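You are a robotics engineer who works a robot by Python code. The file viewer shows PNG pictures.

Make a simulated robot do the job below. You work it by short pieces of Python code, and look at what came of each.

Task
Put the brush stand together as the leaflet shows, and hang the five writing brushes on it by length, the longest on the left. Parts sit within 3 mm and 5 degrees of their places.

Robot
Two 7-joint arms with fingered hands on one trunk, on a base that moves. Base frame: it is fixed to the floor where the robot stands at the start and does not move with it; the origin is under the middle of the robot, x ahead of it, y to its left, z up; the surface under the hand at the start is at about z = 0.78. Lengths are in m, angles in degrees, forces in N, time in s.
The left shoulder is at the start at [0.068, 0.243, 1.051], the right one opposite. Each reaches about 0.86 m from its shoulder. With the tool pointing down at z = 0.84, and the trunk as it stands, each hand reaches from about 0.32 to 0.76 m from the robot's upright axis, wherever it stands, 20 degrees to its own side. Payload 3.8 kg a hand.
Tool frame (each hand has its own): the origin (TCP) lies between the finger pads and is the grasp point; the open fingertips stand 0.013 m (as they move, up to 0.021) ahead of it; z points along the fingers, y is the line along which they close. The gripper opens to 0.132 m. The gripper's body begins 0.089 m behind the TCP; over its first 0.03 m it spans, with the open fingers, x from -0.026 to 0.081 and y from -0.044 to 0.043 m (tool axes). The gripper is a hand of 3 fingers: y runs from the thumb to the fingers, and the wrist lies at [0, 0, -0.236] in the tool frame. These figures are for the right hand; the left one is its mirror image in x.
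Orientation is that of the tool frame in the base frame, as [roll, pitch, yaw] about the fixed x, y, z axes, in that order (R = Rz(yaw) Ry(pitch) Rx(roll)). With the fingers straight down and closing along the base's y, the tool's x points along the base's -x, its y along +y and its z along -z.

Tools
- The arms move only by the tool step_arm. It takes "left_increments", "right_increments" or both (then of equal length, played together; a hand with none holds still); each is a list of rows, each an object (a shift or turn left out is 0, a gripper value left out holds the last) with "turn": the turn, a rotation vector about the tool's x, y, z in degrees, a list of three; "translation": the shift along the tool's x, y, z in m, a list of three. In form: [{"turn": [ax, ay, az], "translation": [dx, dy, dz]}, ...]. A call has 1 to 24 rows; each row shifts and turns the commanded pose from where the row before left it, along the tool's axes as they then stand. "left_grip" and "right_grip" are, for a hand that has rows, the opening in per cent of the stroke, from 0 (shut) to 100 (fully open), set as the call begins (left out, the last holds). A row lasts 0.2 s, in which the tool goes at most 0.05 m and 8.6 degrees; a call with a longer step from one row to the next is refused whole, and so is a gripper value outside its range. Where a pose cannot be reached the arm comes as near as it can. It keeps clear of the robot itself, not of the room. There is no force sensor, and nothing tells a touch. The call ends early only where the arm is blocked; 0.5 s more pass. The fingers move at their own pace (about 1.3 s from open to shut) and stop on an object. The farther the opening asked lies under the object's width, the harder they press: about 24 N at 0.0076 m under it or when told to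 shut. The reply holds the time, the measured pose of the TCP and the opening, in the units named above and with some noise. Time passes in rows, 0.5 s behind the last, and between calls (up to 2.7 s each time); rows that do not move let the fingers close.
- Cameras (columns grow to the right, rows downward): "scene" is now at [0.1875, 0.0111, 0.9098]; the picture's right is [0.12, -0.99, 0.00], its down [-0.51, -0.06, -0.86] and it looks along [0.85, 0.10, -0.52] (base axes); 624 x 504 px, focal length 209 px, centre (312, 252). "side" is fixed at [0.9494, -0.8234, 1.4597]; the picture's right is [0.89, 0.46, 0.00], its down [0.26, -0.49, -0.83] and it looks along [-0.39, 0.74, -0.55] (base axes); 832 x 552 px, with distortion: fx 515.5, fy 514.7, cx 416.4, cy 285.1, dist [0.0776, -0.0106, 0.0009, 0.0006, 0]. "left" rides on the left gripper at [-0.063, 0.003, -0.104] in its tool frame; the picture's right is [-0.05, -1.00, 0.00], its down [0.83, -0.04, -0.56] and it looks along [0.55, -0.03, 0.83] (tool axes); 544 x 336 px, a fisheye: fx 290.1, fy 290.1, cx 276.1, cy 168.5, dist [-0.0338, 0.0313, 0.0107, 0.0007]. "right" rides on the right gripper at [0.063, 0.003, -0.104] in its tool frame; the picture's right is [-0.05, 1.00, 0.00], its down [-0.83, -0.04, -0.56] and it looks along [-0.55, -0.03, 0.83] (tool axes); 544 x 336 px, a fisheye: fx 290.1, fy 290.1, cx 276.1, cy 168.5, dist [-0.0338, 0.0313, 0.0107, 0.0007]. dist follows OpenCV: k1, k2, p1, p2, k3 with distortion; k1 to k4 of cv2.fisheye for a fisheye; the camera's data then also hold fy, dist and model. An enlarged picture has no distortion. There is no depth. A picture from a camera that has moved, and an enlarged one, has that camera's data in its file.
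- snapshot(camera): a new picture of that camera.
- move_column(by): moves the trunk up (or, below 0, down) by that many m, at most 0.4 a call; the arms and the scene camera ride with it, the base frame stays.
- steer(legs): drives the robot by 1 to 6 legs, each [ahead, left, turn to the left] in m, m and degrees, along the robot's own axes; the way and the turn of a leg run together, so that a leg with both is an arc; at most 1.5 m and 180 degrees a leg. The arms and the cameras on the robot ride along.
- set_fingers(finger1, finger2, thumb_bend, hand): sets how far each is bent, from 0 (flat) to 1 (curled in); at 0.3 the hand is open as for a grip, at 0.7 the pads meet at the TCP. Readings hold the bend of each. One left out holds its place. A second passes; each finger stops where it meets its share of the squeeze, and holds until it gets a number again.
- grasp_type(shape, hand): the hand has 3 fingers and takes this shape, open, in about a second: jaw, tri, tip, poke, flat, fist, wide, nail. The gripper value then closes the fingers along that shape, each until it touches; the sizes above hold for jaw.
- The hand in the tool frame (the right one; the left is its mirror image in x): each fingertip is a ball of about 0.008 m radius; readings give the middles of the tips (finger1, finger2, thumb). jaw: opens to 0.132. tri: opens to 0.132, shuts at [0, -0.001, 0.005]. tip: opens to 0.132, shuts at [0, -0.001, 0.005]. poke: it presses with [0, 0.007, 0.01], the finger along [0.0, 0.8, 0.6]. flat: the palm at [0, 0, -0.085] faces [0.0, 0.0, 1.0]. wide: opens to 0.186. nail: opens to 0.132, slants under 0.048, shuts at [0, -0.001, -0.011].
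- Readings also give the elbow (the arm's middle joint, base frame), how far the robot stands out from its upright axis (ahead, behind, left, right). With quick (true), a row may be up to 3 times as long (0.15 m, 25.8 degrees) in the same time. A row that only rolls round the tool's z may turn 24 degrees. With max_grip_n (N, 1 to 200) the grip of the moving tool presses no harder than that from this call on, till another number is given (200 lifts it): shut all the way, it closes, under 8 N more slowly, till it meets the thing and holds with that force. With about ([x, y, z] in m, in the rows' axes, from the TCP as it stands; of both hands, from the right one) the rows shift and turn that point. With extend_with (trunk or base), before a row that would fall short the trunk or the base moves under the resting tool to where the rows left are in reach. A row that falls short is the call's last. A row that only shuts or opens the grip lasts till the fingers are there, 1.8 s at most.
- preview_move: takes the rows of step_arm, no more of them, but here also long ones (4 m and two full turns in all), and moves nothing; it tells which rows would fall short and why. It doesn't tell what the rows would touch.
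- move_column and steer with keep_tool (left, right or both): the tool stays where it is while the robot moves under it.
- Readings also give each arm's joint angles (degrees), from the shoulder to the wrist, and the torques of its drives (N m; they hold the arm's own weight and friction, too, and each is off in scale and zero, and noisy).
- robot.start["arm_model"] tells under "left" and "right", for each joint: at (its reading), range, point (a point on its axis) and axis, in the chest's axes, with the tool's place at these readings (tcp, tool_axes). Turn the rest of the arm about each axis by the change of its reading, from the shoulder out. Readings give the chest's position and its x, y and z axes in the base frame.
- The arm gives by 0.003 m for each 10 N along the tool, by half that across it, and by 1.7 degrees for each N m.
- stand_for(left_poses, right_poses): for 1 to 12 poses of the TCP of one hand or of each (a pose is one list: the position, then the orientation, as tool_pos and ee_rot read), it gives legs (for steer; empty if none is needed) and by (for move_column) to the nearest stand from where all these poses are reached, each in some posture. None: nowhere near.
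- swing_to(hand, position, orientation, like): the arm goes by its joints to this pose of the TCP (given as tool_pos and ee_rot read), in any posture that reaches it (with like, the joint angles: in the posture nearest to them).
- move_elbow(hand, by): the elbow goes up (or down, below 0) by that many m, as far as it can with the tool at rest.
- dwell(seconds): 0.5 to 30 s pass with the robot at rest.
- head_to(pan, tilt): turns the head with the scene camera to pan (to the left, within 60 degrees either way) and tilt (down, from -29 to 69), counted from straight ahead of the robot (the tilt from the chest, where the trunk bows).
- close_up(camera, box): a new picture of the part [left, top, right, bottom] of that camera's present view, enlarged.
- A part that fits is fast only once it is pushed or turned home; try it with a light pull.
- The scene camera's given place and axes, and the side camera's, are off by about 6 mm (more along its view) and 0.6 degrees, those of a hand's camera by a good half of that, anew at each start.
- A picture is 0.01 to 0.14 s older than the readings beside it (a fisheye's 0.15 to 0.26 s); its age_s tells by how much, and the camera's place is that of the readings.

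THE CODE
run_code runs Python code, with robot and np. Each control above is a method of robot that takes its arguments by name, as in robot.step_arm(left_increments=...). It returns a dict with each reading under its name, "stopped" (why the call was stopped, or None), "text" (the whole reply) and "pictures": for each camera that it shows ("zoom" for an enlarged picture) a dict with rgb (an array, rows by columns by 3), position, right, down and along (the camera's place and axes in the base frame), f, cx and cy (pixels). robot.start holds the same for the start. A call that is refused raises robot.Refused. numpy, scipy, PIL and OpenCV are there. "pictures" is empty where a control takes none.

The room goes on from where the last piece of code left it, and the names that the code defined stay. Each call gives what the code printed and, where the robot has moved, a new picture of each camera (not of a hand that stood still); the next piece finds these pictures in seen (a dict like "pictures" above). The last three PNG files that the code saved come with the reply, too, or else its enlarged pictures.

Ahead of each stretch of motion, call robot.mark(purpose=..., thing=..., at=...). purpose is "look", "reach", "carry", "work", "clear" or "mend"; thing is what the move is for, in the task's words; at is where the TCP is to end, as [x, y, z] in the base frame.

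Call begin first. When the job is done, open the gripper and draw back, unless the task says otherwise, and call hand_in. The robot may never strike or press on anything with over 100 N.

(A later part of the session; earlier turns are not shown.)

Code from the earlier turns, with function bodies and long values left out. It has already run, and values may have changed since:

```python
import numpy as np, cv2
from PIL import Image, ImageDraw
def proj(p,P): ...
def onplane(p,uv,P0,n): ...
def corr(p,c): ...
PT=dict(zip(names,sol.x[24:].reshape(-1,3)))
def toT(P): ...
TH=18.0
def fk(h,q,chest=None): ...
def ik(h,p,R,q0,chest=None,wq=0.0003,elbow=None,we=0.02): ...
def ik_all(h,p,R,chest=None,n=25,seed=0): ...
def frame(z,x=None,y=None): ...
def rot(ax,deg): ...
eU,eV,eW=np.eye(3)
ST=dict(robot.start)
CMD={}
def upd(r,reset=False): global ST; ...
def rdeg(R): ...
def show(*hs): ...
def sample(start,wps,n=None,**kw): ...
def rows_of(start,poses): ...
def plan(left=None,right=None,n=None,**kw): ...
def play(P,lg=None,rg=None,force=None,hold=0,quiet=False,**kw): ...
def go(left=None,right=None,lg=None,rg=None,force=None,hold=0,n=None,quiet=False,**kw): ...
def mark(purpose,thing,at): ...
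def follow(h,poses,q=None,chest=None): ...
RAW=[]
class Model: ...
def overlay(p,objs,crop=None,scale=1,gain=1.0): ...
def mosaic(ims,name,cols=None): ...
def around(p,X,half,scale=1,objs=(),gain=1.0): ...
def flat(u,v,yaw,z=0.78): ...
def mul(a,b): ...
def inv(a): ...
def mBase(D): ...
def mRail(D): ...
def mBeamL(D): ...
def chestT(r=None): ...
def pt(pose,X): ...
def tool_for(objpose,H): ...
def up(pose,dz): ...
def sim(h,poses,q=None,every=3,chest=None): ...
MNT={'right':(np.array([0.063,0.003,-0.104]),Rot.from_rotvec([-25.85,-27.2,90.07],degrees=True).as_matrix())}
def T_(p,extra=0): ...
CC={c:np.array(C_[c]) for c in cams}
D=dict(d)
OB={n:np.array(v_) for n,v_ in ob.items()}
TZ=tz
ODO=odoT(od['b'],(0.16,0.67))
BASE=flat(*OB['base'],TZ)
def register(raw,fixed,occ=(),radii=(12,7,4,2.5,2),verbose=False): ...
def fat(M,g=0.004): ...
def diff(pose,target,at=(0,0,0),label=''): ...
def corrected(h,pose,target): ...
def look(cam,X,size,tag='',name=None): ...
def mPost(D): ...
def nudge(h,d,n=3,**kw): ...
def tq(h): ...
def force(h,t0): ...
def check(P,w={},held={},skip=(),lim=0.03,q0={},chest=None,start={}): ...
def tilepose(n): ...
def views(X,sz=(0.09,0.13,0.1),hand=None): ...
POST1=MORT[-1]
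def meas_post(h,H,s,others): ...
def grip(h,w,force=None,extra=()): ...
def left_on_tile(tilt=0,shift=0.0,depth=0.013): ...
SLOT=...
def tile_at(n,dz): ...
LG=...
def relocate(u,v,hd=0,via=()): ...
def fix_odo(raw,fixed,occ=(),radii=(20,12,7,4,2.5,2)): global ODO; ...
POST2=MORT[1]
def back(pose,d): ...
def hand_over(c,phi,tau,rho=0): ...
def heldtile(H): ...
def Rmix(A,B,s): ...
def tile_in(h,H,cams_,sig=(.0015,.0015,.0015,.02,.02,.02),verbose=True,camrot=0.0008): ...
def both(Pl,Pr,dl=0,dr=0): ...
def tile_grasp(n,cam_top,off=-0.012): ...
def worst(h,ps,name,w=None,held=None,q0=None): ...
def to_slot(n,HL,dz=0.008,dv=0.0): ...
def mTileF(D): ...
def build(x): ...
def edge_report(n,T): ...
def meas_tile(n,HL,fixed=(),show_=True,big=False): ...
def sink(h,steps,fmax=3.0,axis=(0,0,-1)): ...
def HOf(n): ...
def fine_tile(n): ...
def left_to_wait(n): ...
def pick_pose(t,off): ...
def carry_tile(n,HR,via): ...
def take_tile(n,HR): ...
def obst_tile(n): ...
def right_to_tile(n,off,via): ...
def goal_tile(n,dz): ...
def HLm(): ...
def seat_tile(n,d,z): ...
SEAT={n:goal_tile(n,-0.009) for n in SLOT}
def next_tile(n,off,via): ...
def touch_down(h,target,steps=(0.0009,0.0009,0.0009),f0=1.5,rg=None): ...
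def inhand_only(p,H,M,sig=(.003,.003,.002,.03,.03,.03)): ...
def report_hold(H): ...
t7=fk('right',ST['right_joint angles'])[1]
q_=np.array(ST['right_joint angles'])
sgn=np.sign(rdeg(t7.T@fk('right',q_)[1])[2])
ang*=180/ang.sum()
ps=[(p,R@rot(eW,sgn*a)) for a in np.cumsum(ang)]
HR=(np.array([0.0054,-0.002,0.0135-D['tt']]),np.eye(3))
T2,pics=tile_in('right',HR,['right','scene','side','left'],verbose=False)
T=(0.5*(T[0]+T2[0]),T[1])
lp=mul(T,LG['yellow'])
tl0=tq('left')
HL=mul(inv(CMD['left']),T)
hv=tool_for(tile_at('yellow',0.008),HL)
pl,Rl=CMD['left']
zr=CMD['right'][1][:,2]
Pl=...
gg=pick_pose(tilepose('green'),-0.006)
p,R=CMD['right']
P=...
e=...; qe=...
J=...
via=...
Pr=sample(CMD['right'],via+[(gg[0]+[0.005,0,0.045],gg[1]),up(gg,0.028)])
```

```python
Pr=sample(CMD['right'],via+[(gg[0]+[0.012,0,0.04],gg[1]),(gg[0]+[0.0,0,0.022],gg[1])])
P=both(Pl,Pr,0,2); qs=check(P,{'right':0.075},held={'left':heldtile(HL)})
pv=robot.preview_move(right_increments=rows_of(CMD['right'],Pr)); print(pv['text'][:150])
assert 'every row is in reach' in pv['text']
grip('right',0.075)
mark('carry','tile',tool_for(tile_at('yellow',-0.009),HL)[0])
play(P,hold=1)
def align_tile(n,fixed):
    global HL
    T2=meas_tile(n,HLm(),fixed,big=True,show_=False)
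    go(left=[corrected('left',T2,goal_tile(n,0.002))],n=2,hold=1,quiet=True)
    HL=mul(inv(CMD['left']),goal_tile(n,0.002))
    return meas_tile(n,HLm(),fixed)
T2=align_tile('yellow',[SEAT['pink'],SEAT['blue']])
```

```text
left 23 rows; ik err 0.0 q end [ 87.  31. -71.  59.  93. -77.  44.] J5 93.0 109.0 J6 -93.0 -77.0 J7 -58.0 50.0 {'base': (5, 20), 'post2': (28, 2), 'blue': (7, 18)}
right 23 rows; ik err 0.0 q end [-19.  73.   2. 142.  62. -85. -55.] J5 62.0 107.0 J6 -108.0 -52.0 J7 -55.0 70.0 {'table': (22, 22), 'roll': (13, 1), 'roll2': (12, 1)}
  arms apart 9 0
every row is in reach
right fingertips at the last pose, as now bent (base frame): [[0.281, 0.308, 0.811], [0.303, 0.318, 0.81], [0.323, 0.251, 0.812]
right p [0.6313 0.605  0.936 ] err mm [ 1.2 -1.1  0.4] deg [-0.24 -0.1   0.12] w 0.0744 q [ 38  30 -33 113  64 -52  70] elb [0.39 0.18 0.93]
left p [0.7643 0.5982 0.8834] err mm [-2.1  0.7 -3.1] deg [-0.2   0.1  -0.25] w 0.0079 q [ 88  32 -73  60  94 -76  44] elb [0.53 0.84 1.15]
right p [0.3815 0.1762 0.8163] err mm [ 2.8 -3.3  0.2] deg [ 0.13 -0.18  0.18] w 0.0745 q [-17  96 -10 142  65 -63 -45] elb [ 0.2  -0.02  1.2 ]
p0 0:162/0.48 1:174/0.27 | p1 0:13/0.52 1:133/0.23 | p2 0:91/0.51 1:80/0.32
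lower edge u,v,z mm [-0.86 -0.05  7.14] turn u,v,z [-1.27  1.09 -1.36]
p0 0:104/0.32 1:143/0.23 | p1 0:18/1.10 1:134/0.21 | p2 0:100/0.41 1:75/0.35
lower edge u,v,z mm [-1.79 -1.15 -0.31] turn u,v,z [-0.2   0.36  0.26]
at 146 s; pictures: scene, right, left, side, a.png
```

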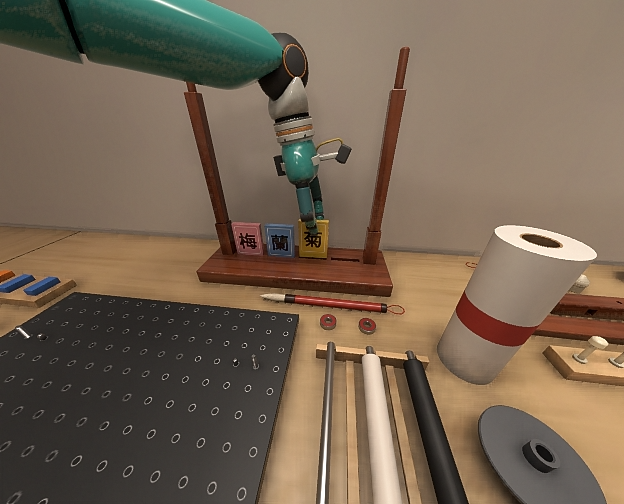

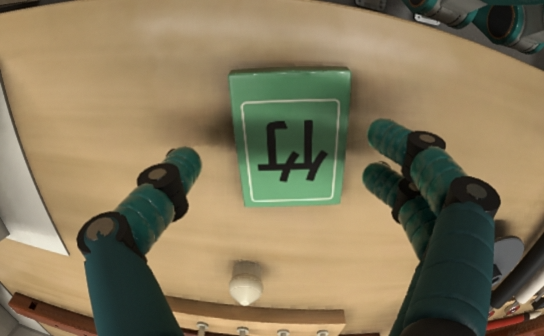

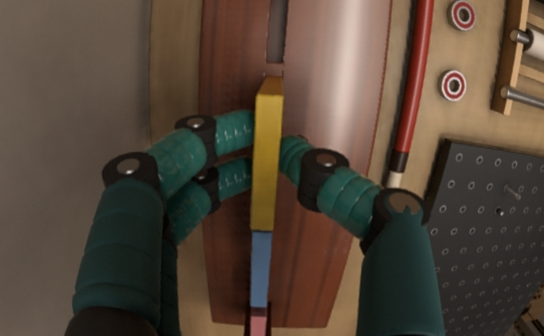

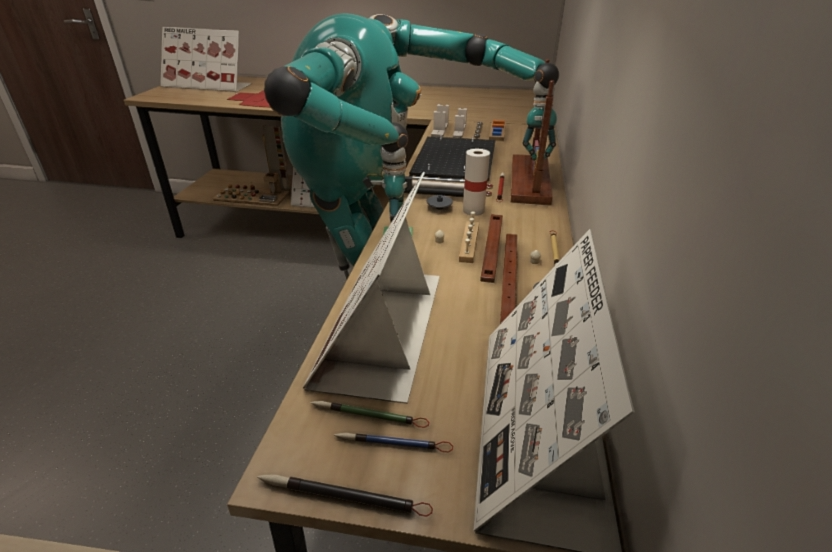

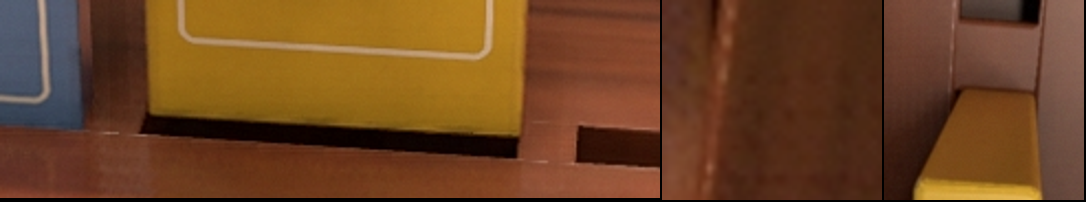

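```python
ok=seat_tile('yellow',(0.0,0.85),0.0033)
def tile_row(name='a.png'):
    p=T_(look('scene',[0.766,0.63,0.84],0.30)); c=proj(p,[0.766,0.63,0.84])
    Image.fromarray(np.clip(p['rgb']*1.4,0,255).astype(np.uint8)).crop((0,int(c[1]-90),624,int(c[1]+90))).resize((936,270),Image.BICUBIC).save(name)
tile_row()
```

```text
3 mm in: force [ 0.3 -0.1 -0.9]
home: force [ 0.2  0.7 -2.2]
at 148 s; pictures: scene, left, side, a.png
```

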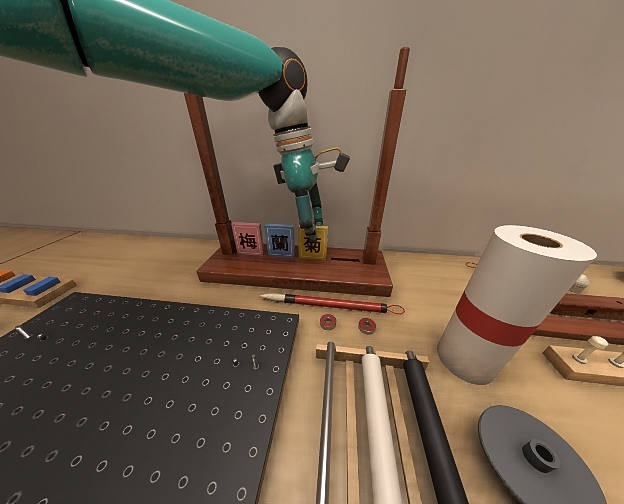

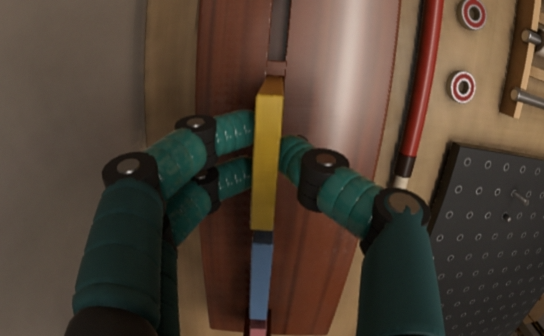

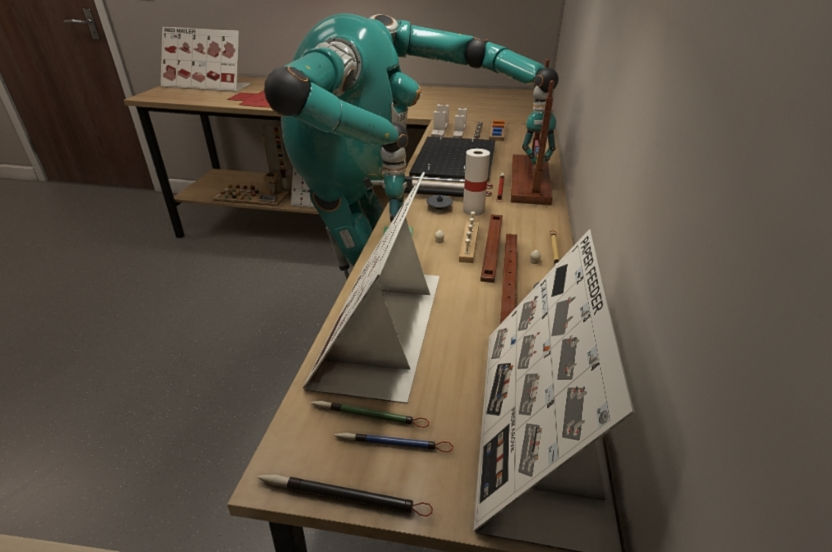

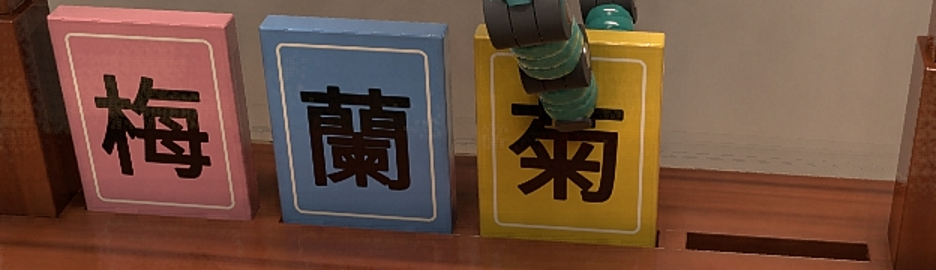

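```python
obst_tile('yellow'); n='green'
t=fine_tile(n); g=pick_pose(t,-0.004); g=(g[0]-[0,0,0.0012],rot(g[1][:,0],-0.6)@g[1])
print('thumb lower?',(g[1]@[0,-0.035,0])[2])
if (g[1]@[0,-0.035,0])[2]>0: g=(g[0],rot(g[1][:,0],1.2)@g[1])
mark('clear','tile',back(mul(HOf(n),LG[n]),0.055)[0]); grip('left',0.03)
P=both(left_to_wait(n),sample(CMD['right'],[(g[0]+[0,0,0.002],g[1],0.12)])); check(P,{'left':0.03})
mark('reach','tile',g[0]); play(P,rg=0.067,quiet=True)
touch_down('right',g,f0=3.5)
grip('right',0.0,force=14,extra=[0,0,0]); print(ST['right_fingertips'])
HR=mul(inv(CMD['right']),t); nudge('right',[0.006,0,0.02],4)
p_=look('right',pt(CMD['right'],[0,0,0.008]),0.14); Hg,q=inhand_only(p_,(np.array([-0.004,0,0.0148]),frame(-eW,-eU)),mTileF(D)); report_hold(Hg)
```

```text
green off mm [-0.63  1.4  -0.  ] deg [ 0.    0.   -0.35]
thumb lower? -0.0003665124440686029
left p [0.7646 0.5982 0.8667] err mm [-0.2  2.  -1.2] deg [-0.06  0.12  0.12] w 0.0308 q [ 86  31 -74  61  91 -74  47] elb [0.53 0.83 1.14]
left 9 rows; ik err 0.0 q end [ 88.  63. -63. 103. 111. -78. 109.] J5 92.0 111.0 J6 -81.0 -75.0 J7 47.0 109.0 {'blue': (21, 0), 'yellow': (7, 0)}
right 9 rows; ik err 0.0 q end [-12.  90. -15. 140.  61. -67. -46.] J5 61.0 64.0 J6 -67.0 -65.0 J7 -46.0 -45.0 {'table': (0, 4)}
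0.7943 [ 0.5  0.  -4.7]
right p [0.382  0.1783 0.7942] err mm [ 1.7 -2.1  1.3] deg [-0.17 -0.23  0.32] w 0.0537 q [-12  90 -15 140  61 -66 -46] elb [ 0.2  -0.02  1.16]
[[0.0118, 0.0352, 0.0054], [-0.012, 0.035, 0.005], [0.0002, -0.0344, 0.0033]]
right p [0.3873 0.1801 0.8119] err mm [ 1.1 -0.2 -1. ] deg [-0.08 -0.11  0.32] w 0.0527 q [-13  94 -12 141  66 -65 -46] elb [ 0.2  -0.02  1.18]
centre [-2.4  0.1 15.2] upper face z at thumb side / finger side [np.float64(4.7), np.float64(5.2)] tilt [-0.5  0.4]
at 155 s; pictures: scene, right, left, side
```

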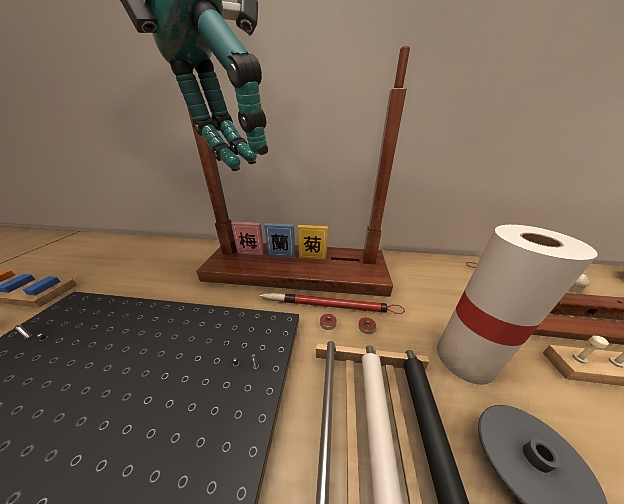

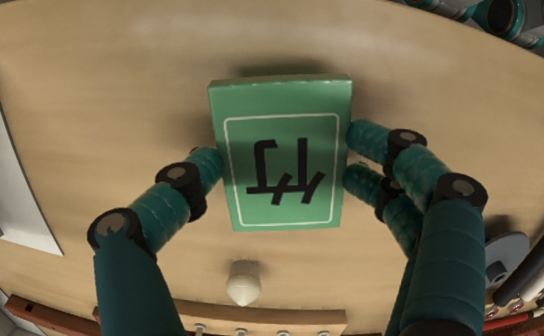

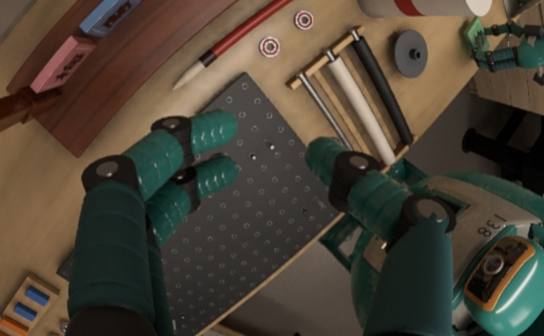

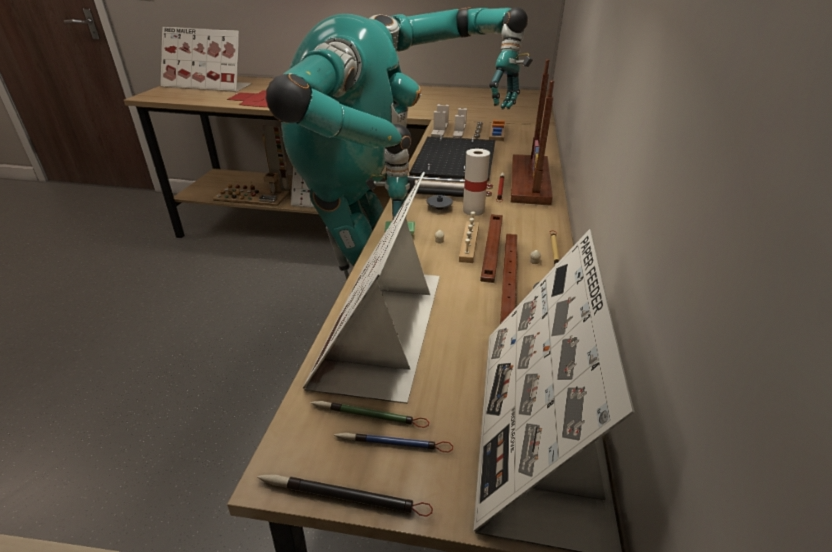

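```python
HR=(np.array([-0.0024,0.0,0.015]),frame(-eW,-eU)); rp=tool_for(HOf('green'),HR); p,R=CMD['right']
P=plan(right=[([0.43,0.19,0.87],R,0.7),([0.50,0.25,0.99],Rmix(R,rp[1],0.1),0.8),([0.575,0.39,1.055],Rmix(R,rp[1],0.42),0.8),([0.635,0.54,1.01],Rmix(R,rp[1],0.78),0.8),(rp[0],rp[1],0.7)])
check(P,held={'right':heldtile(HR)}); sim('right',P['right'],every=5)
```

```text
right 20 rows; ik err 0.0 q end [ 38.  31. -49. 129.  10. -53. -29.] J5 10.0 95.0 J6 -91.0 -53.0 J7 -47.0 -26.0 {'table': (26, 0)}
  arms apart 16 18
r [0.396 0.182 0.825] [-11.  95. -10. 141.  69. -66. -46.] 0.0 0.0 elb [ 0.21 -0.02  1.19]
r [0.483 0.236 0.96 ] [ 25.  92. -10. 138.  93. -86. -43.] 0.0 0.0 elb [ 0.27 -0.01  1.19]
r [0.563 0.369 1.042] [ 55.  71. -21. 137.  87. -90. -30.] 0.0 0.0 elb [0.39 0.04 1.13]
r [0.628 0.529 1.012] [ 53.  46. -37. 134.  45. -72. -27.] 0.0 0.0 elb [0.44 0.13 1.03]
r [0.609 0.62  0.953] [ 38.  31. -49. 129.  10. -53. -29.] 0.0 0.0 elb [0.38 0.18 0.93]
at 155 s; pictures: none, as the robot has not moved
```

```python
mark('carry','tile',P['right'][-1][0]); play(P)
HL=take_tile('green',HR)
Pl=to_slot('green',HL,dv=0.012)
check({'left':Pl},held={'left':heldtile(HL)})
```

```text
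right p [0.6103 0.6192 0.9536] err mm [ 1.  -0.5  0.5] deg [-0.02 -0.17  0.04] w 0.0526 q [ 39  32 -50 129   9 -53 -28] elb [0.39 0.18 0.93]
 off mm [0.23 0.39 1.12] deg [-0.21 -1.28  0.32]
left p [0.6274 0.6329 0.9775] err mm [-1.   2.7 -1.5] deg [ 0.05  0.36 -0.24] w 0.031 q [ 84  59 -66 104 105 -73 111] elb [0.48 0.97 1.18]
left p [0.6273 0.633  0.9777] err mm [-1.1  2.8 -1.3] deg [ 0.05  0.36 -0.24] w 0.0045 q [ 84  59 -66 104 105 -73 111] elb [0.48 0.97 1.18]
[0.4 1.  0.7] [[-0.0115, 0.008, 0.0056], [0.0118, 0.0079, 0.0052], [-0.0004, -0.013, 0.0035]]
left 14 rows; ik err 0.0 q end [ 78.  31. -61.  59. 104. -64.  32.] J5 101.0 105.0 J6 -73.0 -63.0 J7 32.0 108.0 {'base': (5, 13), 'post1': (6, 12), 'post2': (27, 11), 'post1b': (4, 12), 'yellow': (6, 11)}
  arms apart 0 0
at 162 s; pictures: scene, right, left, side, a.png
```

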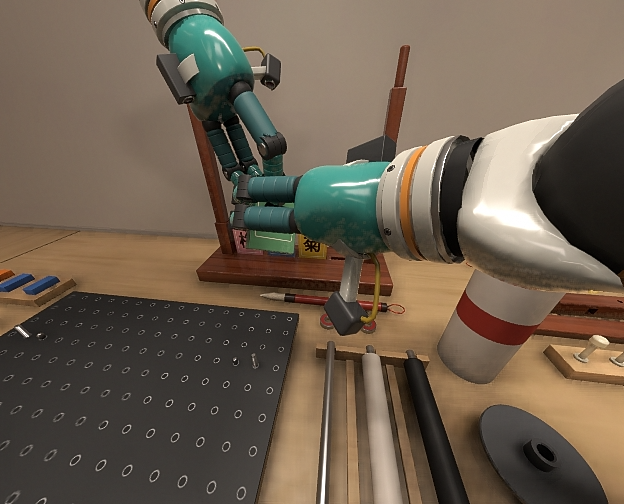

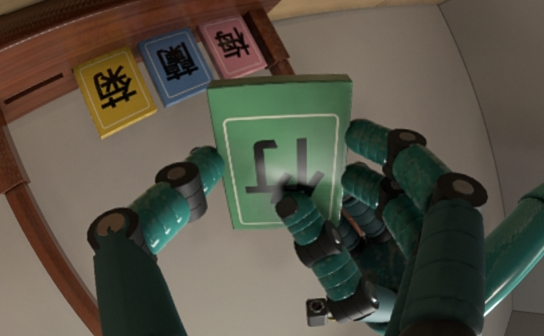

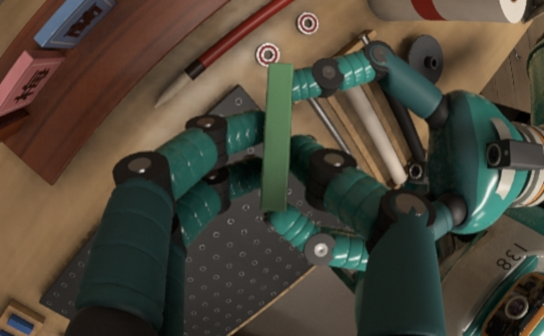

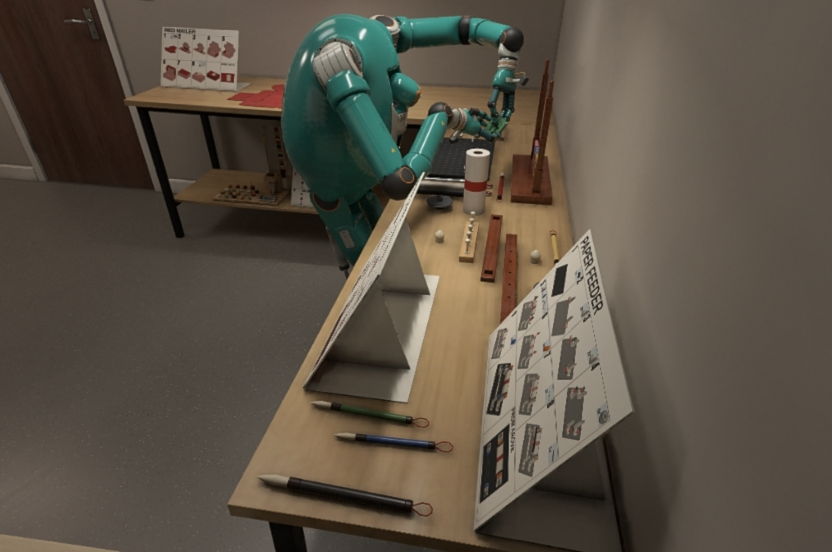

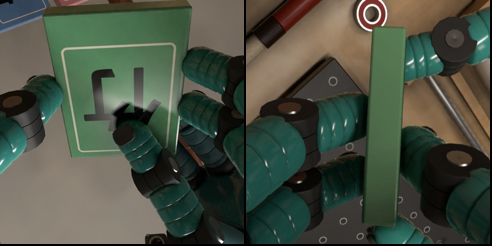

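```python
def toolcam(h):
    p=dict(robot.start['pictures'][h]); p.update(position=MNT[h][0],right=MNT[h][1][:,0],down=MNT[h][1][:,1],along=MNT[h][1][:,2]); return corr(p,CC[h])
tc=toolcam('right')
for w,th,fi in ((0.0158,[(216,170),(141,213)],[(362,133),(427,179)]),(0.04,[(188,170),(121,219)],[(393,135),(449,184)]),(0.0528,[(177,171),(115,221)],[(407,136),(461,186)]),(0.075,[(154,174),(100,228)],[(427,140),(478,193)])):
    print(w,onplane(tc,th,[0.0105,0,0],eU)[:,1:].round(4).tolist(),onplane(tc,fi,[0.0225,0,0],eU)[:,1:].round(4).tolist())
a=T_(look('side',[0.60,0.16,0.81],0.2)); b_=T_(RAW[1]); c=T_(RAW[4])
PEG=[]
for k in range(5):
    X=toT(PT['peg%d'%(k+1)]); PEG.append(X)
print(np.array(PEG))
hm=Model()
mosaic([around(a,[0.60,0.16,0.81],(150,170),1.6),around(T_(RAW[-1] if False else look('scene',[0.584,0.24,0.82],0.12)),[0.584,0.24,0.82],(170,170),1.6)],'a.png')
print(proj(a,np.array(PEG))-(proj(a,[0.60,0.16,0.81])-[150,170]).astype(int))
```

```text
0.0158 [[-0.0255, -0.0137], [-0.048, -0.0382]] [[0.0297, -0.0111], [0.0429, -0.0411]]
0.04 [[-0.0371, -0.0129], [-0.0549, -0.0414]] [[0.0415, -0.0131], [0.0494, -0.0443]]
0.0528 [[-0.0418, -0.0133], [-0.057, -0.0425]] [[0.047, -0.014], [0.0531, -0.0456]]
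0.075 [[-0.0516, -0.0148], [-0.0617, -0.0462]] [[0.0542, -0.0173], [0.0575, -0.0495]]
[[0.5859 0.2402 0.8372]
 [0.5858 0.2005 0.8368]
 [0.5855 0.1601 0.8372]
 [0.5853 0.1202 0.8371]
 [0.5847 0.0801 0.8368]]
[[135.5943  31.62  ]
 [128.7442  70.9685]
 [121.0845 111.224 ]
 [113.2728 153.9057]
 [103.9799 199.4611]]
at 162 s; pictures: a.png
```

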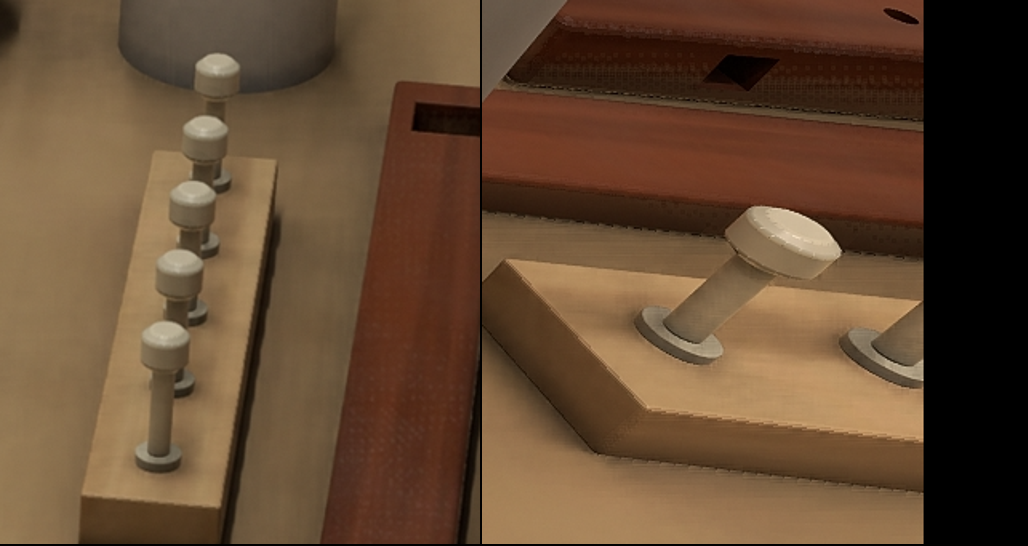

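```python
Pl=to_slot('green',HL,dv=0.004); p,R=CMD['right']; Rk=frame([0.35,0.1,-1],[0,-1,0])
Pr=sample(CMD['right'],[(p+[0.01,-0.05,0.06],Rmix(R,Rk,0.2)),([0.61,0.42,1.08],Rmix(R,Rk,0.6)),([0.60,0.28,1.12],Rk)])
P=both(Pl,Pr,0,4); qs=check(P,{'right':0.075},held={'left':heldtile(HL)}); sim('right',Pr,every=5)
grip('right',0.075)
mark('carry','tile',tool_for(tile_at('green',-0.009),HL)[0])
play(P,hold=1)
T2=meas_tile('green',HLm(),[SEAT[k] for k in ('pink','blue','yellow')],big=True,show_=2)
```

```text
left 17 rows; ik err 0.0 q end [ 78.  31. -61.  59. 104. -64.  32.] J5 101.0 105.0 J6 -73.0 -63.0 J7 32.0 108.0 {'base': (5, 13), 'post1': (6, 12), 'post2': (28, 12), 'post1b': (4, 12), 'yellow': (7, 11)}
right 17 rows; ik err 0.0 q end [  77.   87.  -35.  124.   99.  -93. -123.] J5 9.0 99.0 J6 -93.0 -53.0 J7 -123.0 -28.0 {}
  arms apart 8 0
r [0.611 0.609 0.966] [ 43.  35. -49. 131.  15. -55. -29.] 0.0 0.0 elb [0.4  0.17 0.95]
r [0.613 0.473 1.056] [ 67.  68. -40. 133.  75. -64. -66.] 0.0 0.0 elb [0.43 0.06 1.15]
r [0.603 0.324 1.108] [  75.   83.  -36.  125.   99.  -86. -111.] 0.0 0.0 elb [0.38 0.03 1.23]
r [0.6  0.28 1.12] [  77.   87.  -35.  124.   99.  -93. -123.] 0.0 0.0 elb [0.36 0.03 1.24]
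right p [0.61   0.6193 0.9541] err mm [ 0.7 -0.4  1. ] deg [ 0.03 -0.18  0.13] w 0.0747 q [ 39  32 -50 129   9 -53 -28] elb [0.39 0.18 0.93]
left p [0.768  0.5346 0.8802] err mm [ 0.5 -1.4 -2.3] deg [-0.3   0.16  0.15] w 0.0044 q [ 77  31 -60  58 103 -64  32] elb [0.52 0.85 1.09]
right p [0.5999 0.2788 1.1195] err mm [-0.1 -1.2 -0.5] deg [-0.28 -0.34  0.07] w 0.075 q [  80   89  -39  124   99  -90 -123] elb [0.35 0.02 1.25]
p0 0:129/0.22 1:148/0.40 | p1 1:129/0.25 | p2 0:110/0.16 1:64/0.09
lower edge u,v,z mm [-1.71 -2.4   9.2 ] turn u,v,z [-0.73  1.28 -0.99]
at 167 s; pictures: scene, right, left, side, a.png
```

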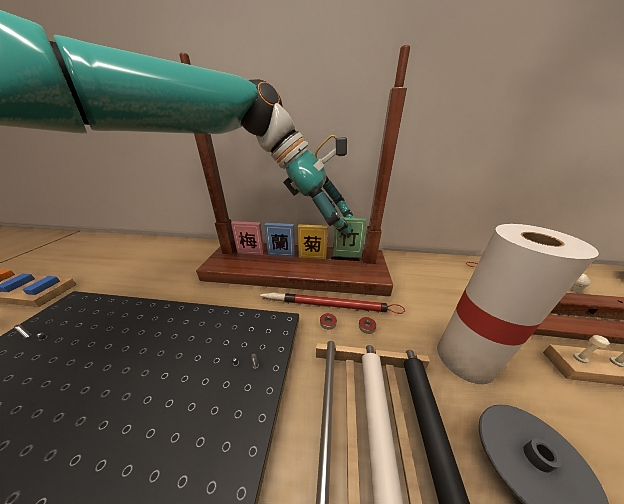

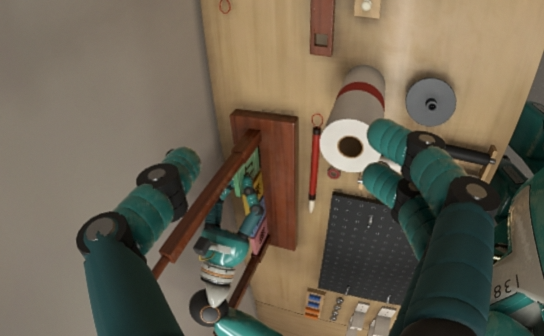

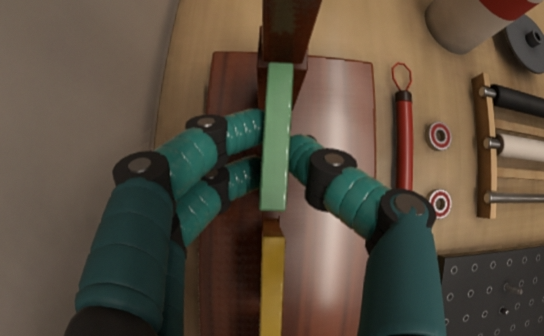

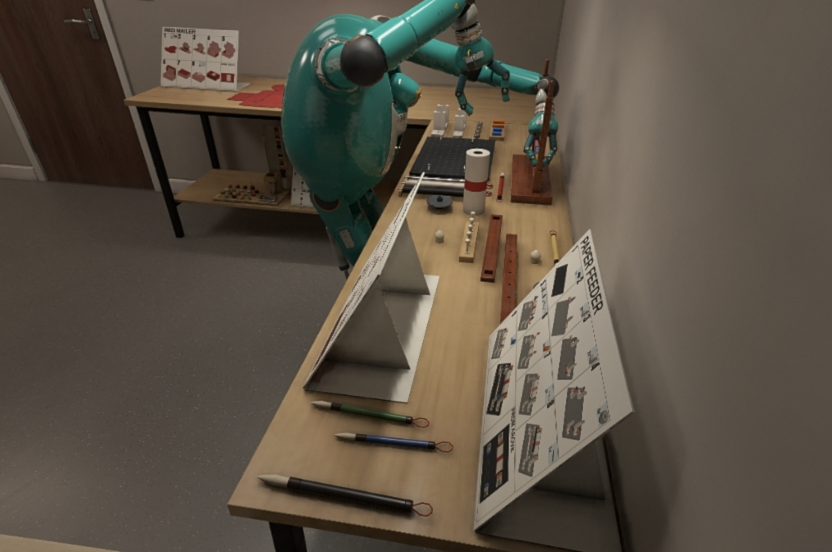

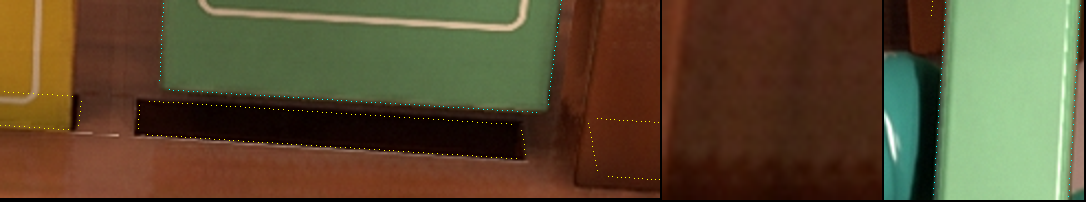

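```python
n='green'
go(left=[corrected('left',T2,goal_tile(n,0.003))],n=2,hold=1,quiet=True); HL=mul(inv(CMD['left']),goal_tile(n,0.003))
def strip(p,P0,a,b,la,lb,res=0.0001):
    """picture laid on the plane through P0 spanned by a (right) and b (up)"""
    A,B=np.meshgrid(np.arange(la[0],la[1],res),np.arange(lb[1],lb[0],-res)); uv=proj(p,P0+A[...,None]*a+B[...,None]*b).astype(np.float32)
    return np.clip(cv2.remap(p['rgb'],uv[...,0],uv[...,1],cv2.INTER_CUBIC)*1.6,0,255).astype(np.uint8)
raw=[look('scene',SLOT[n][0],0.1),look('right',SLOT[n][0],0.1)]
pics=register(raw,[(mBase(D),BASE)],[(fat(mTileF(D)),goal_tile(n,0.003)),(fat(mPost(D)),POST1),(fat(mTileF(D)),SEAT['yellow'])])
P0=SLOT[n][0]+[-0.0055,0,0]
mosaic([strip(p,P0,-eV,eU,(-0.045,0.04),(-0.005,0.014)) for p in pics],'a.png',1)
for p in pics: d=P0-p['position']; print(d/d[2])
```

```text
[-1.5534  0.117   1.    ]
[-0.4802 -0.8141  1.    ]
at 168 s; pictures: scene, left, side, a.png
```

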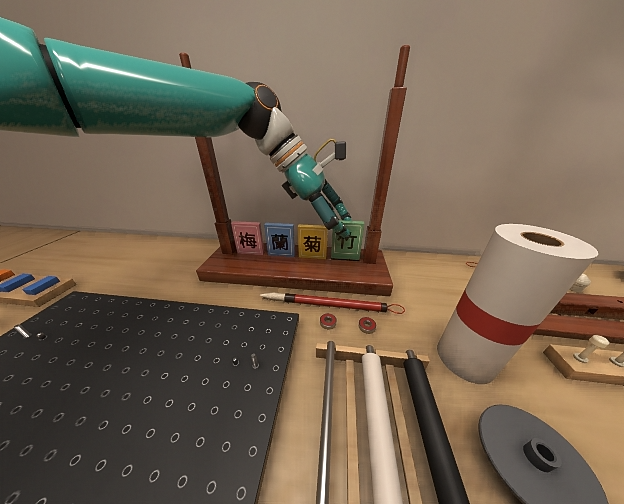

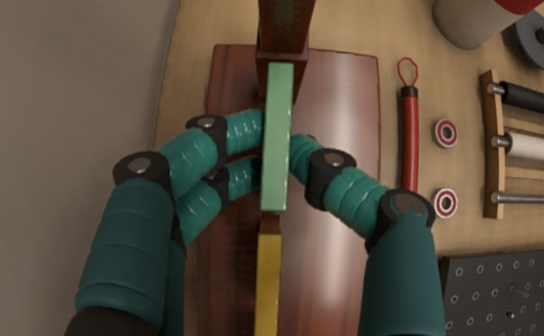

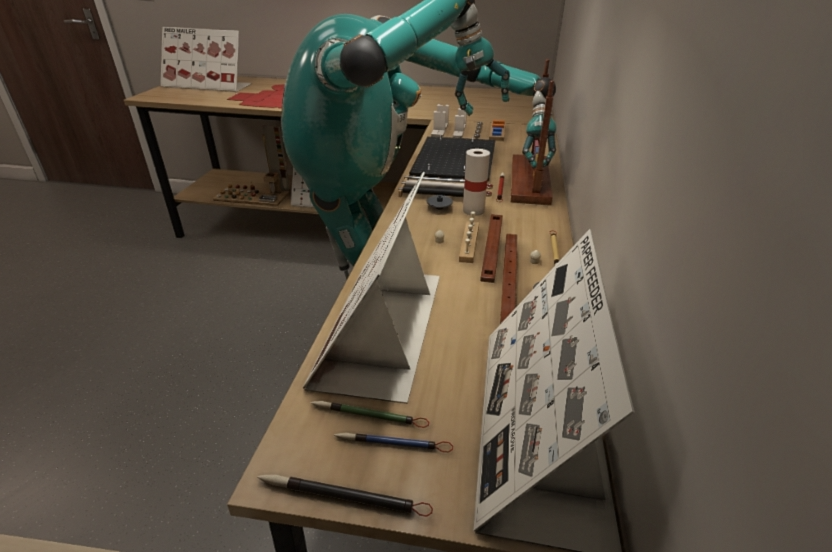

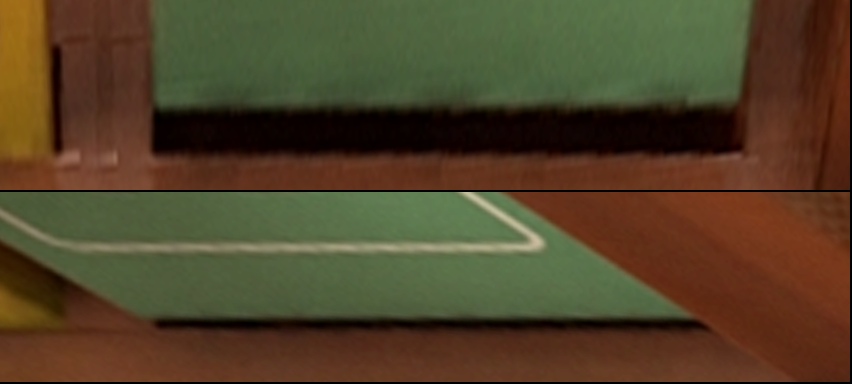

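```python
ok=seat_tile('green',(1.35,0.0),0.0031)
tile_row()
```

```text
3 mm in: force [-0.1 -0.1  0.4]
home: force [ 0.1 -0.4 -4.2]
at 170 s; pictures: scene, left, side, a.png
```

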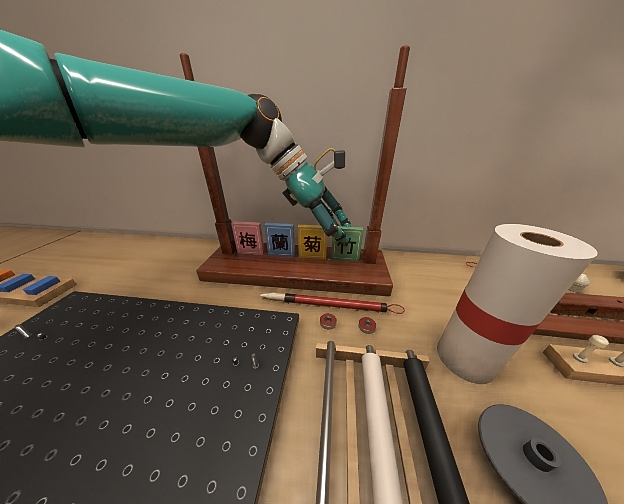

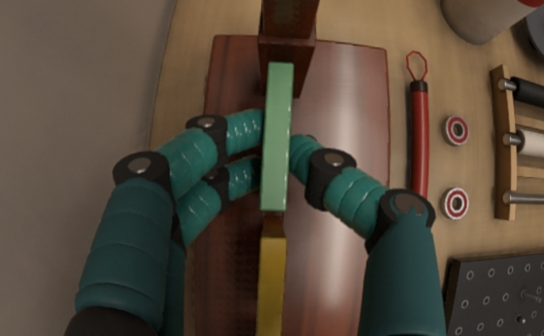

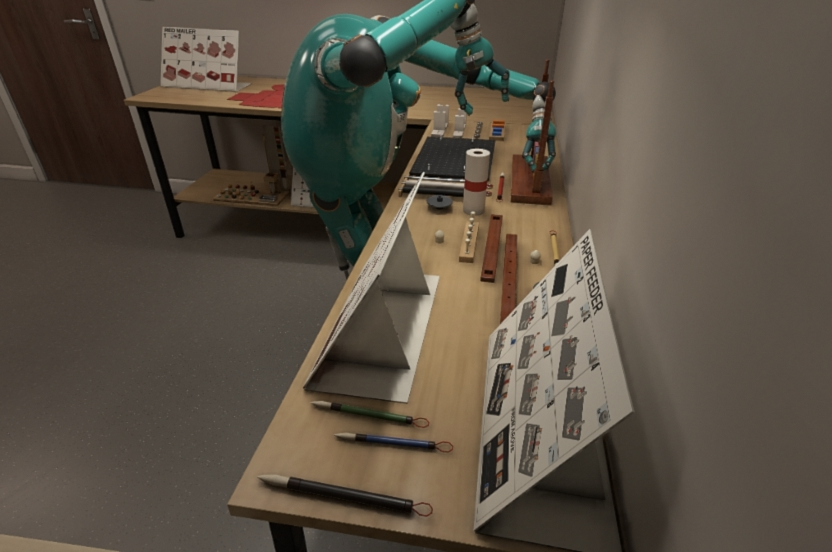

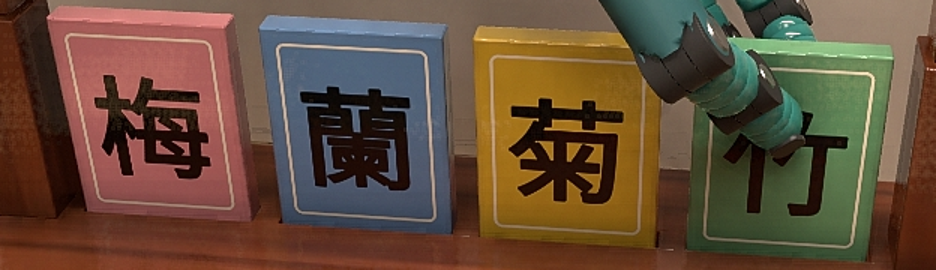

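```python
obst_tile('green')
Rr=frame(-eW,eV)
mark('clear','tile',[0.64,0.62,1.05]); grip('left',0.03)
p,R=CMD['left']
P=plan(left=[(p-R[:,2]*0.04+[0,0,0.01],R,0.6),([0.72,0.60,0.98],Rmix(R,Rr,0.35)),([0.64,0.62,1.05],rot(eW,28)@Rr)]); qs=check(P,{'left':0.03})
play(P)
def chest_for(u,v,hd):
    cp,cR=chestT(); x,y,a=ST['robot x, y, heading']; o,Ro=mul(ODO,(toT([x,y,0]),rot(eW,a-TH))); T=mul((np.array([u,v,0]),rot(eW,hd)),inv((o,Ro))); return mul(T,(cp,cR)),T
for u,v,hd in ((0.175,0.46,-28),(0.175,0.50,-25),(0.175,0.43,-22)):
    ch,T=chest_for(u,v,hd); s0=mul(T,CMD['left']); g=(np.array([0.6496,0.22,0.7945]),Rr)
    ps=sample(s0,[up(g,0.15),g]); f1=follow('left',ps,None,ch)
    ps2=sample(g,[up(g,0.25),([0.69,0.62,1.17],Rr),([0.766,0.70,1.155],Rr)]); f2=follow('left',ps2,f1[-1][0],ch)
    f3=follow('left',sample(ps2[-1],[([0.766,0.70,0.894],Rr)]),f2[-1][0],ch)
    for f in (f1,f2,f3): print((u,v,hd),f[-1][0].round(),round(max(a[1] for a in f)*1000,1),f[-1][3][1].round(2),min(a[0][5] for a in f).round())
```

```text
left p [0.7672 0.5377 0.8617] err mm [-0.8  0.7 -1.4] deg [-0.23  0.09  0.  ] w 0.031 q [ 75  31 -60  60 101 -61  33] elb [0.52 0.85 1.08]
left 10 rows; ik err 0.0 q end [102.  47. -69.  96. 101. -96. 100.] J5 97.0 102.0 J6 -96.0 -62.0 J7 34.0 100.0 {'post2': (18, 1), 'yellow': (11, 1), 'green': (7, 0)}
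left p [0.6384 0.6196 1.0499] err mm [-1.6 -0.4 -0.1] deg [ 0.14 -0.04  0.28] w 0.0308 q [103  47 -70  96 101 -95 100] elb [0.51 0.89 1.26]
(0.175, 0.46, -28) [ 86.  20. -83.  59.  85. -74.  84.] 0.0 [0.59 0.5  1.11] -94.0
(0.175, 0.46, -28) [  96.   97.  -64.   85.  105. -109.   42.] 0.0 [0.54 0.86 1.29] -109.0
(0.175, 0.46, -28) [ 71.  95. -78.  96.  99. -69.  45.] 0.0 [0.55 0.88 1.23] -105.0
(0.175, 0.5, -25) [ 90.   3. -82.  32.  88. -75.  72.] 0.0 [0.53 0.48 1.11] -94.0
(0.175, 0.5, -25) [  98.   87.  -64.   83.  104. -109.   47.] 0.0 [0.55 0.88 1.29] -110.0
(0.175, 0.5, -25) [ 72.  85. -74.  94.  95. -74.  50.] 0.0 [0.56 0.9  1.21] -106.0
(0.175, 0.43, -22) [ 87.  17. -83.  58.  85. -75.  81.] 0.0 [0.58 0.5  1.11] -94.0
(0.175, 0.43, -22) [  97.   90.  -64.   79.  102. -110.   36.] 0.0 [0.53 0.84 1.28] -110.0
(0.175, 0.43, -22) [ 71.  88. -74.  90.  97. -73.  40.] 0.0 [0.53 0.86 1.21] -106.0
at 174 s; pictures: scene, left, side
```

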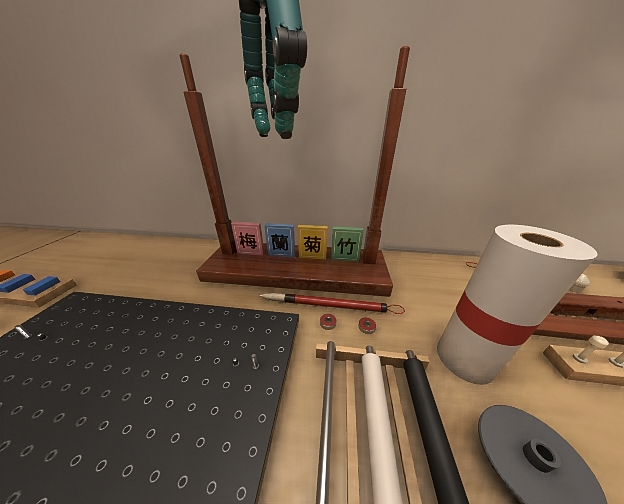

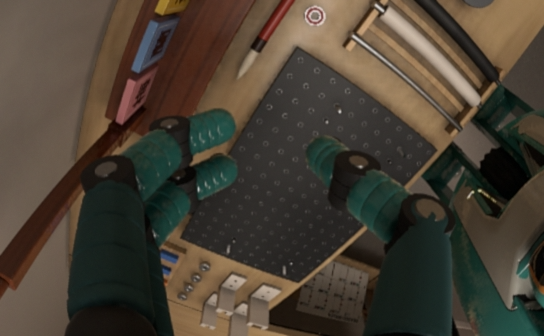

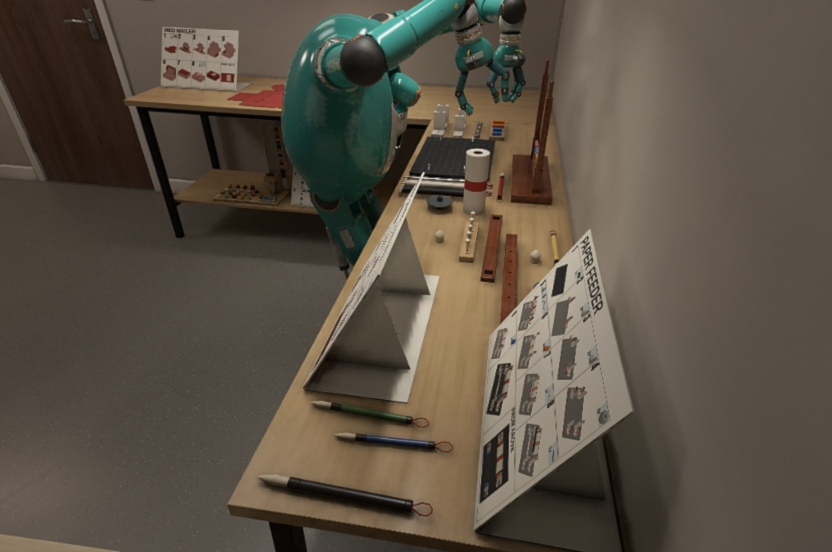

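```python
pre=[look('scene',[0.766,v_,z_],0.2) for v_ in (0.48,0.78) for z_ in (0.87,1.06)]+[look('side',[0.766,0.6,z_],0.25) for z_ in (0.87,1.06)]
mark('reach','rail',[0.6496,0.22,0.7945])
relocate(0.175,0.44,-24)
r=upd(robot.head_to(pan=45,tilt=12)); print(ST['head pan, tilt'])
RAIL=flat(*OB['rail'],TZ); BEAM=flat(*OB['beam'],TZ)
raw=[look('scene',[0.76,0.52,0.81],0.22),look('scene',[0.76,0.74,0.81],0.22),look('left',[0.66,0.28,0.79],0.2),look('left',[0.74,0.50,0.80],0.2)]
OCC=[(fat(mPost(D)),POST1),(fat(mPost(D)),POST2),(Model().box([0,0,.09],[.085,.085,.18]),flat(0.563,0.385,0))]+[(fat(mTileF(D),0.002),SEAT[k]) for k in SEAT]
pics,ob_=fix_odo(raw,[(mBase(D),BASE),(mRail(D),RAIL),(mBeamL(D),BEAM)],OCC)
mosaic([overlay(pics[i],ob_,None,0.55) for i in (0,2)],'a.png')
```

```text
robot [0.1676 0.44  ] -23.3 chest [0.1661 0.448  1.1759] pitch 9.7 [-0.472, 0.009] [0.517, 0.28, 0.404, 0.591] t 175.8
[44.9, 12.1]
p0 0:100/0.61 | p1 0:110/0.69 | p2 0:8/1.42 1:84/0.26 | p3 0:59/0.84
drift mm [0.4 0.4] deg -0.06 [0.0008 0.001  0.0905]
at 177 s; pictures: scene, right, left, side, a.png
```

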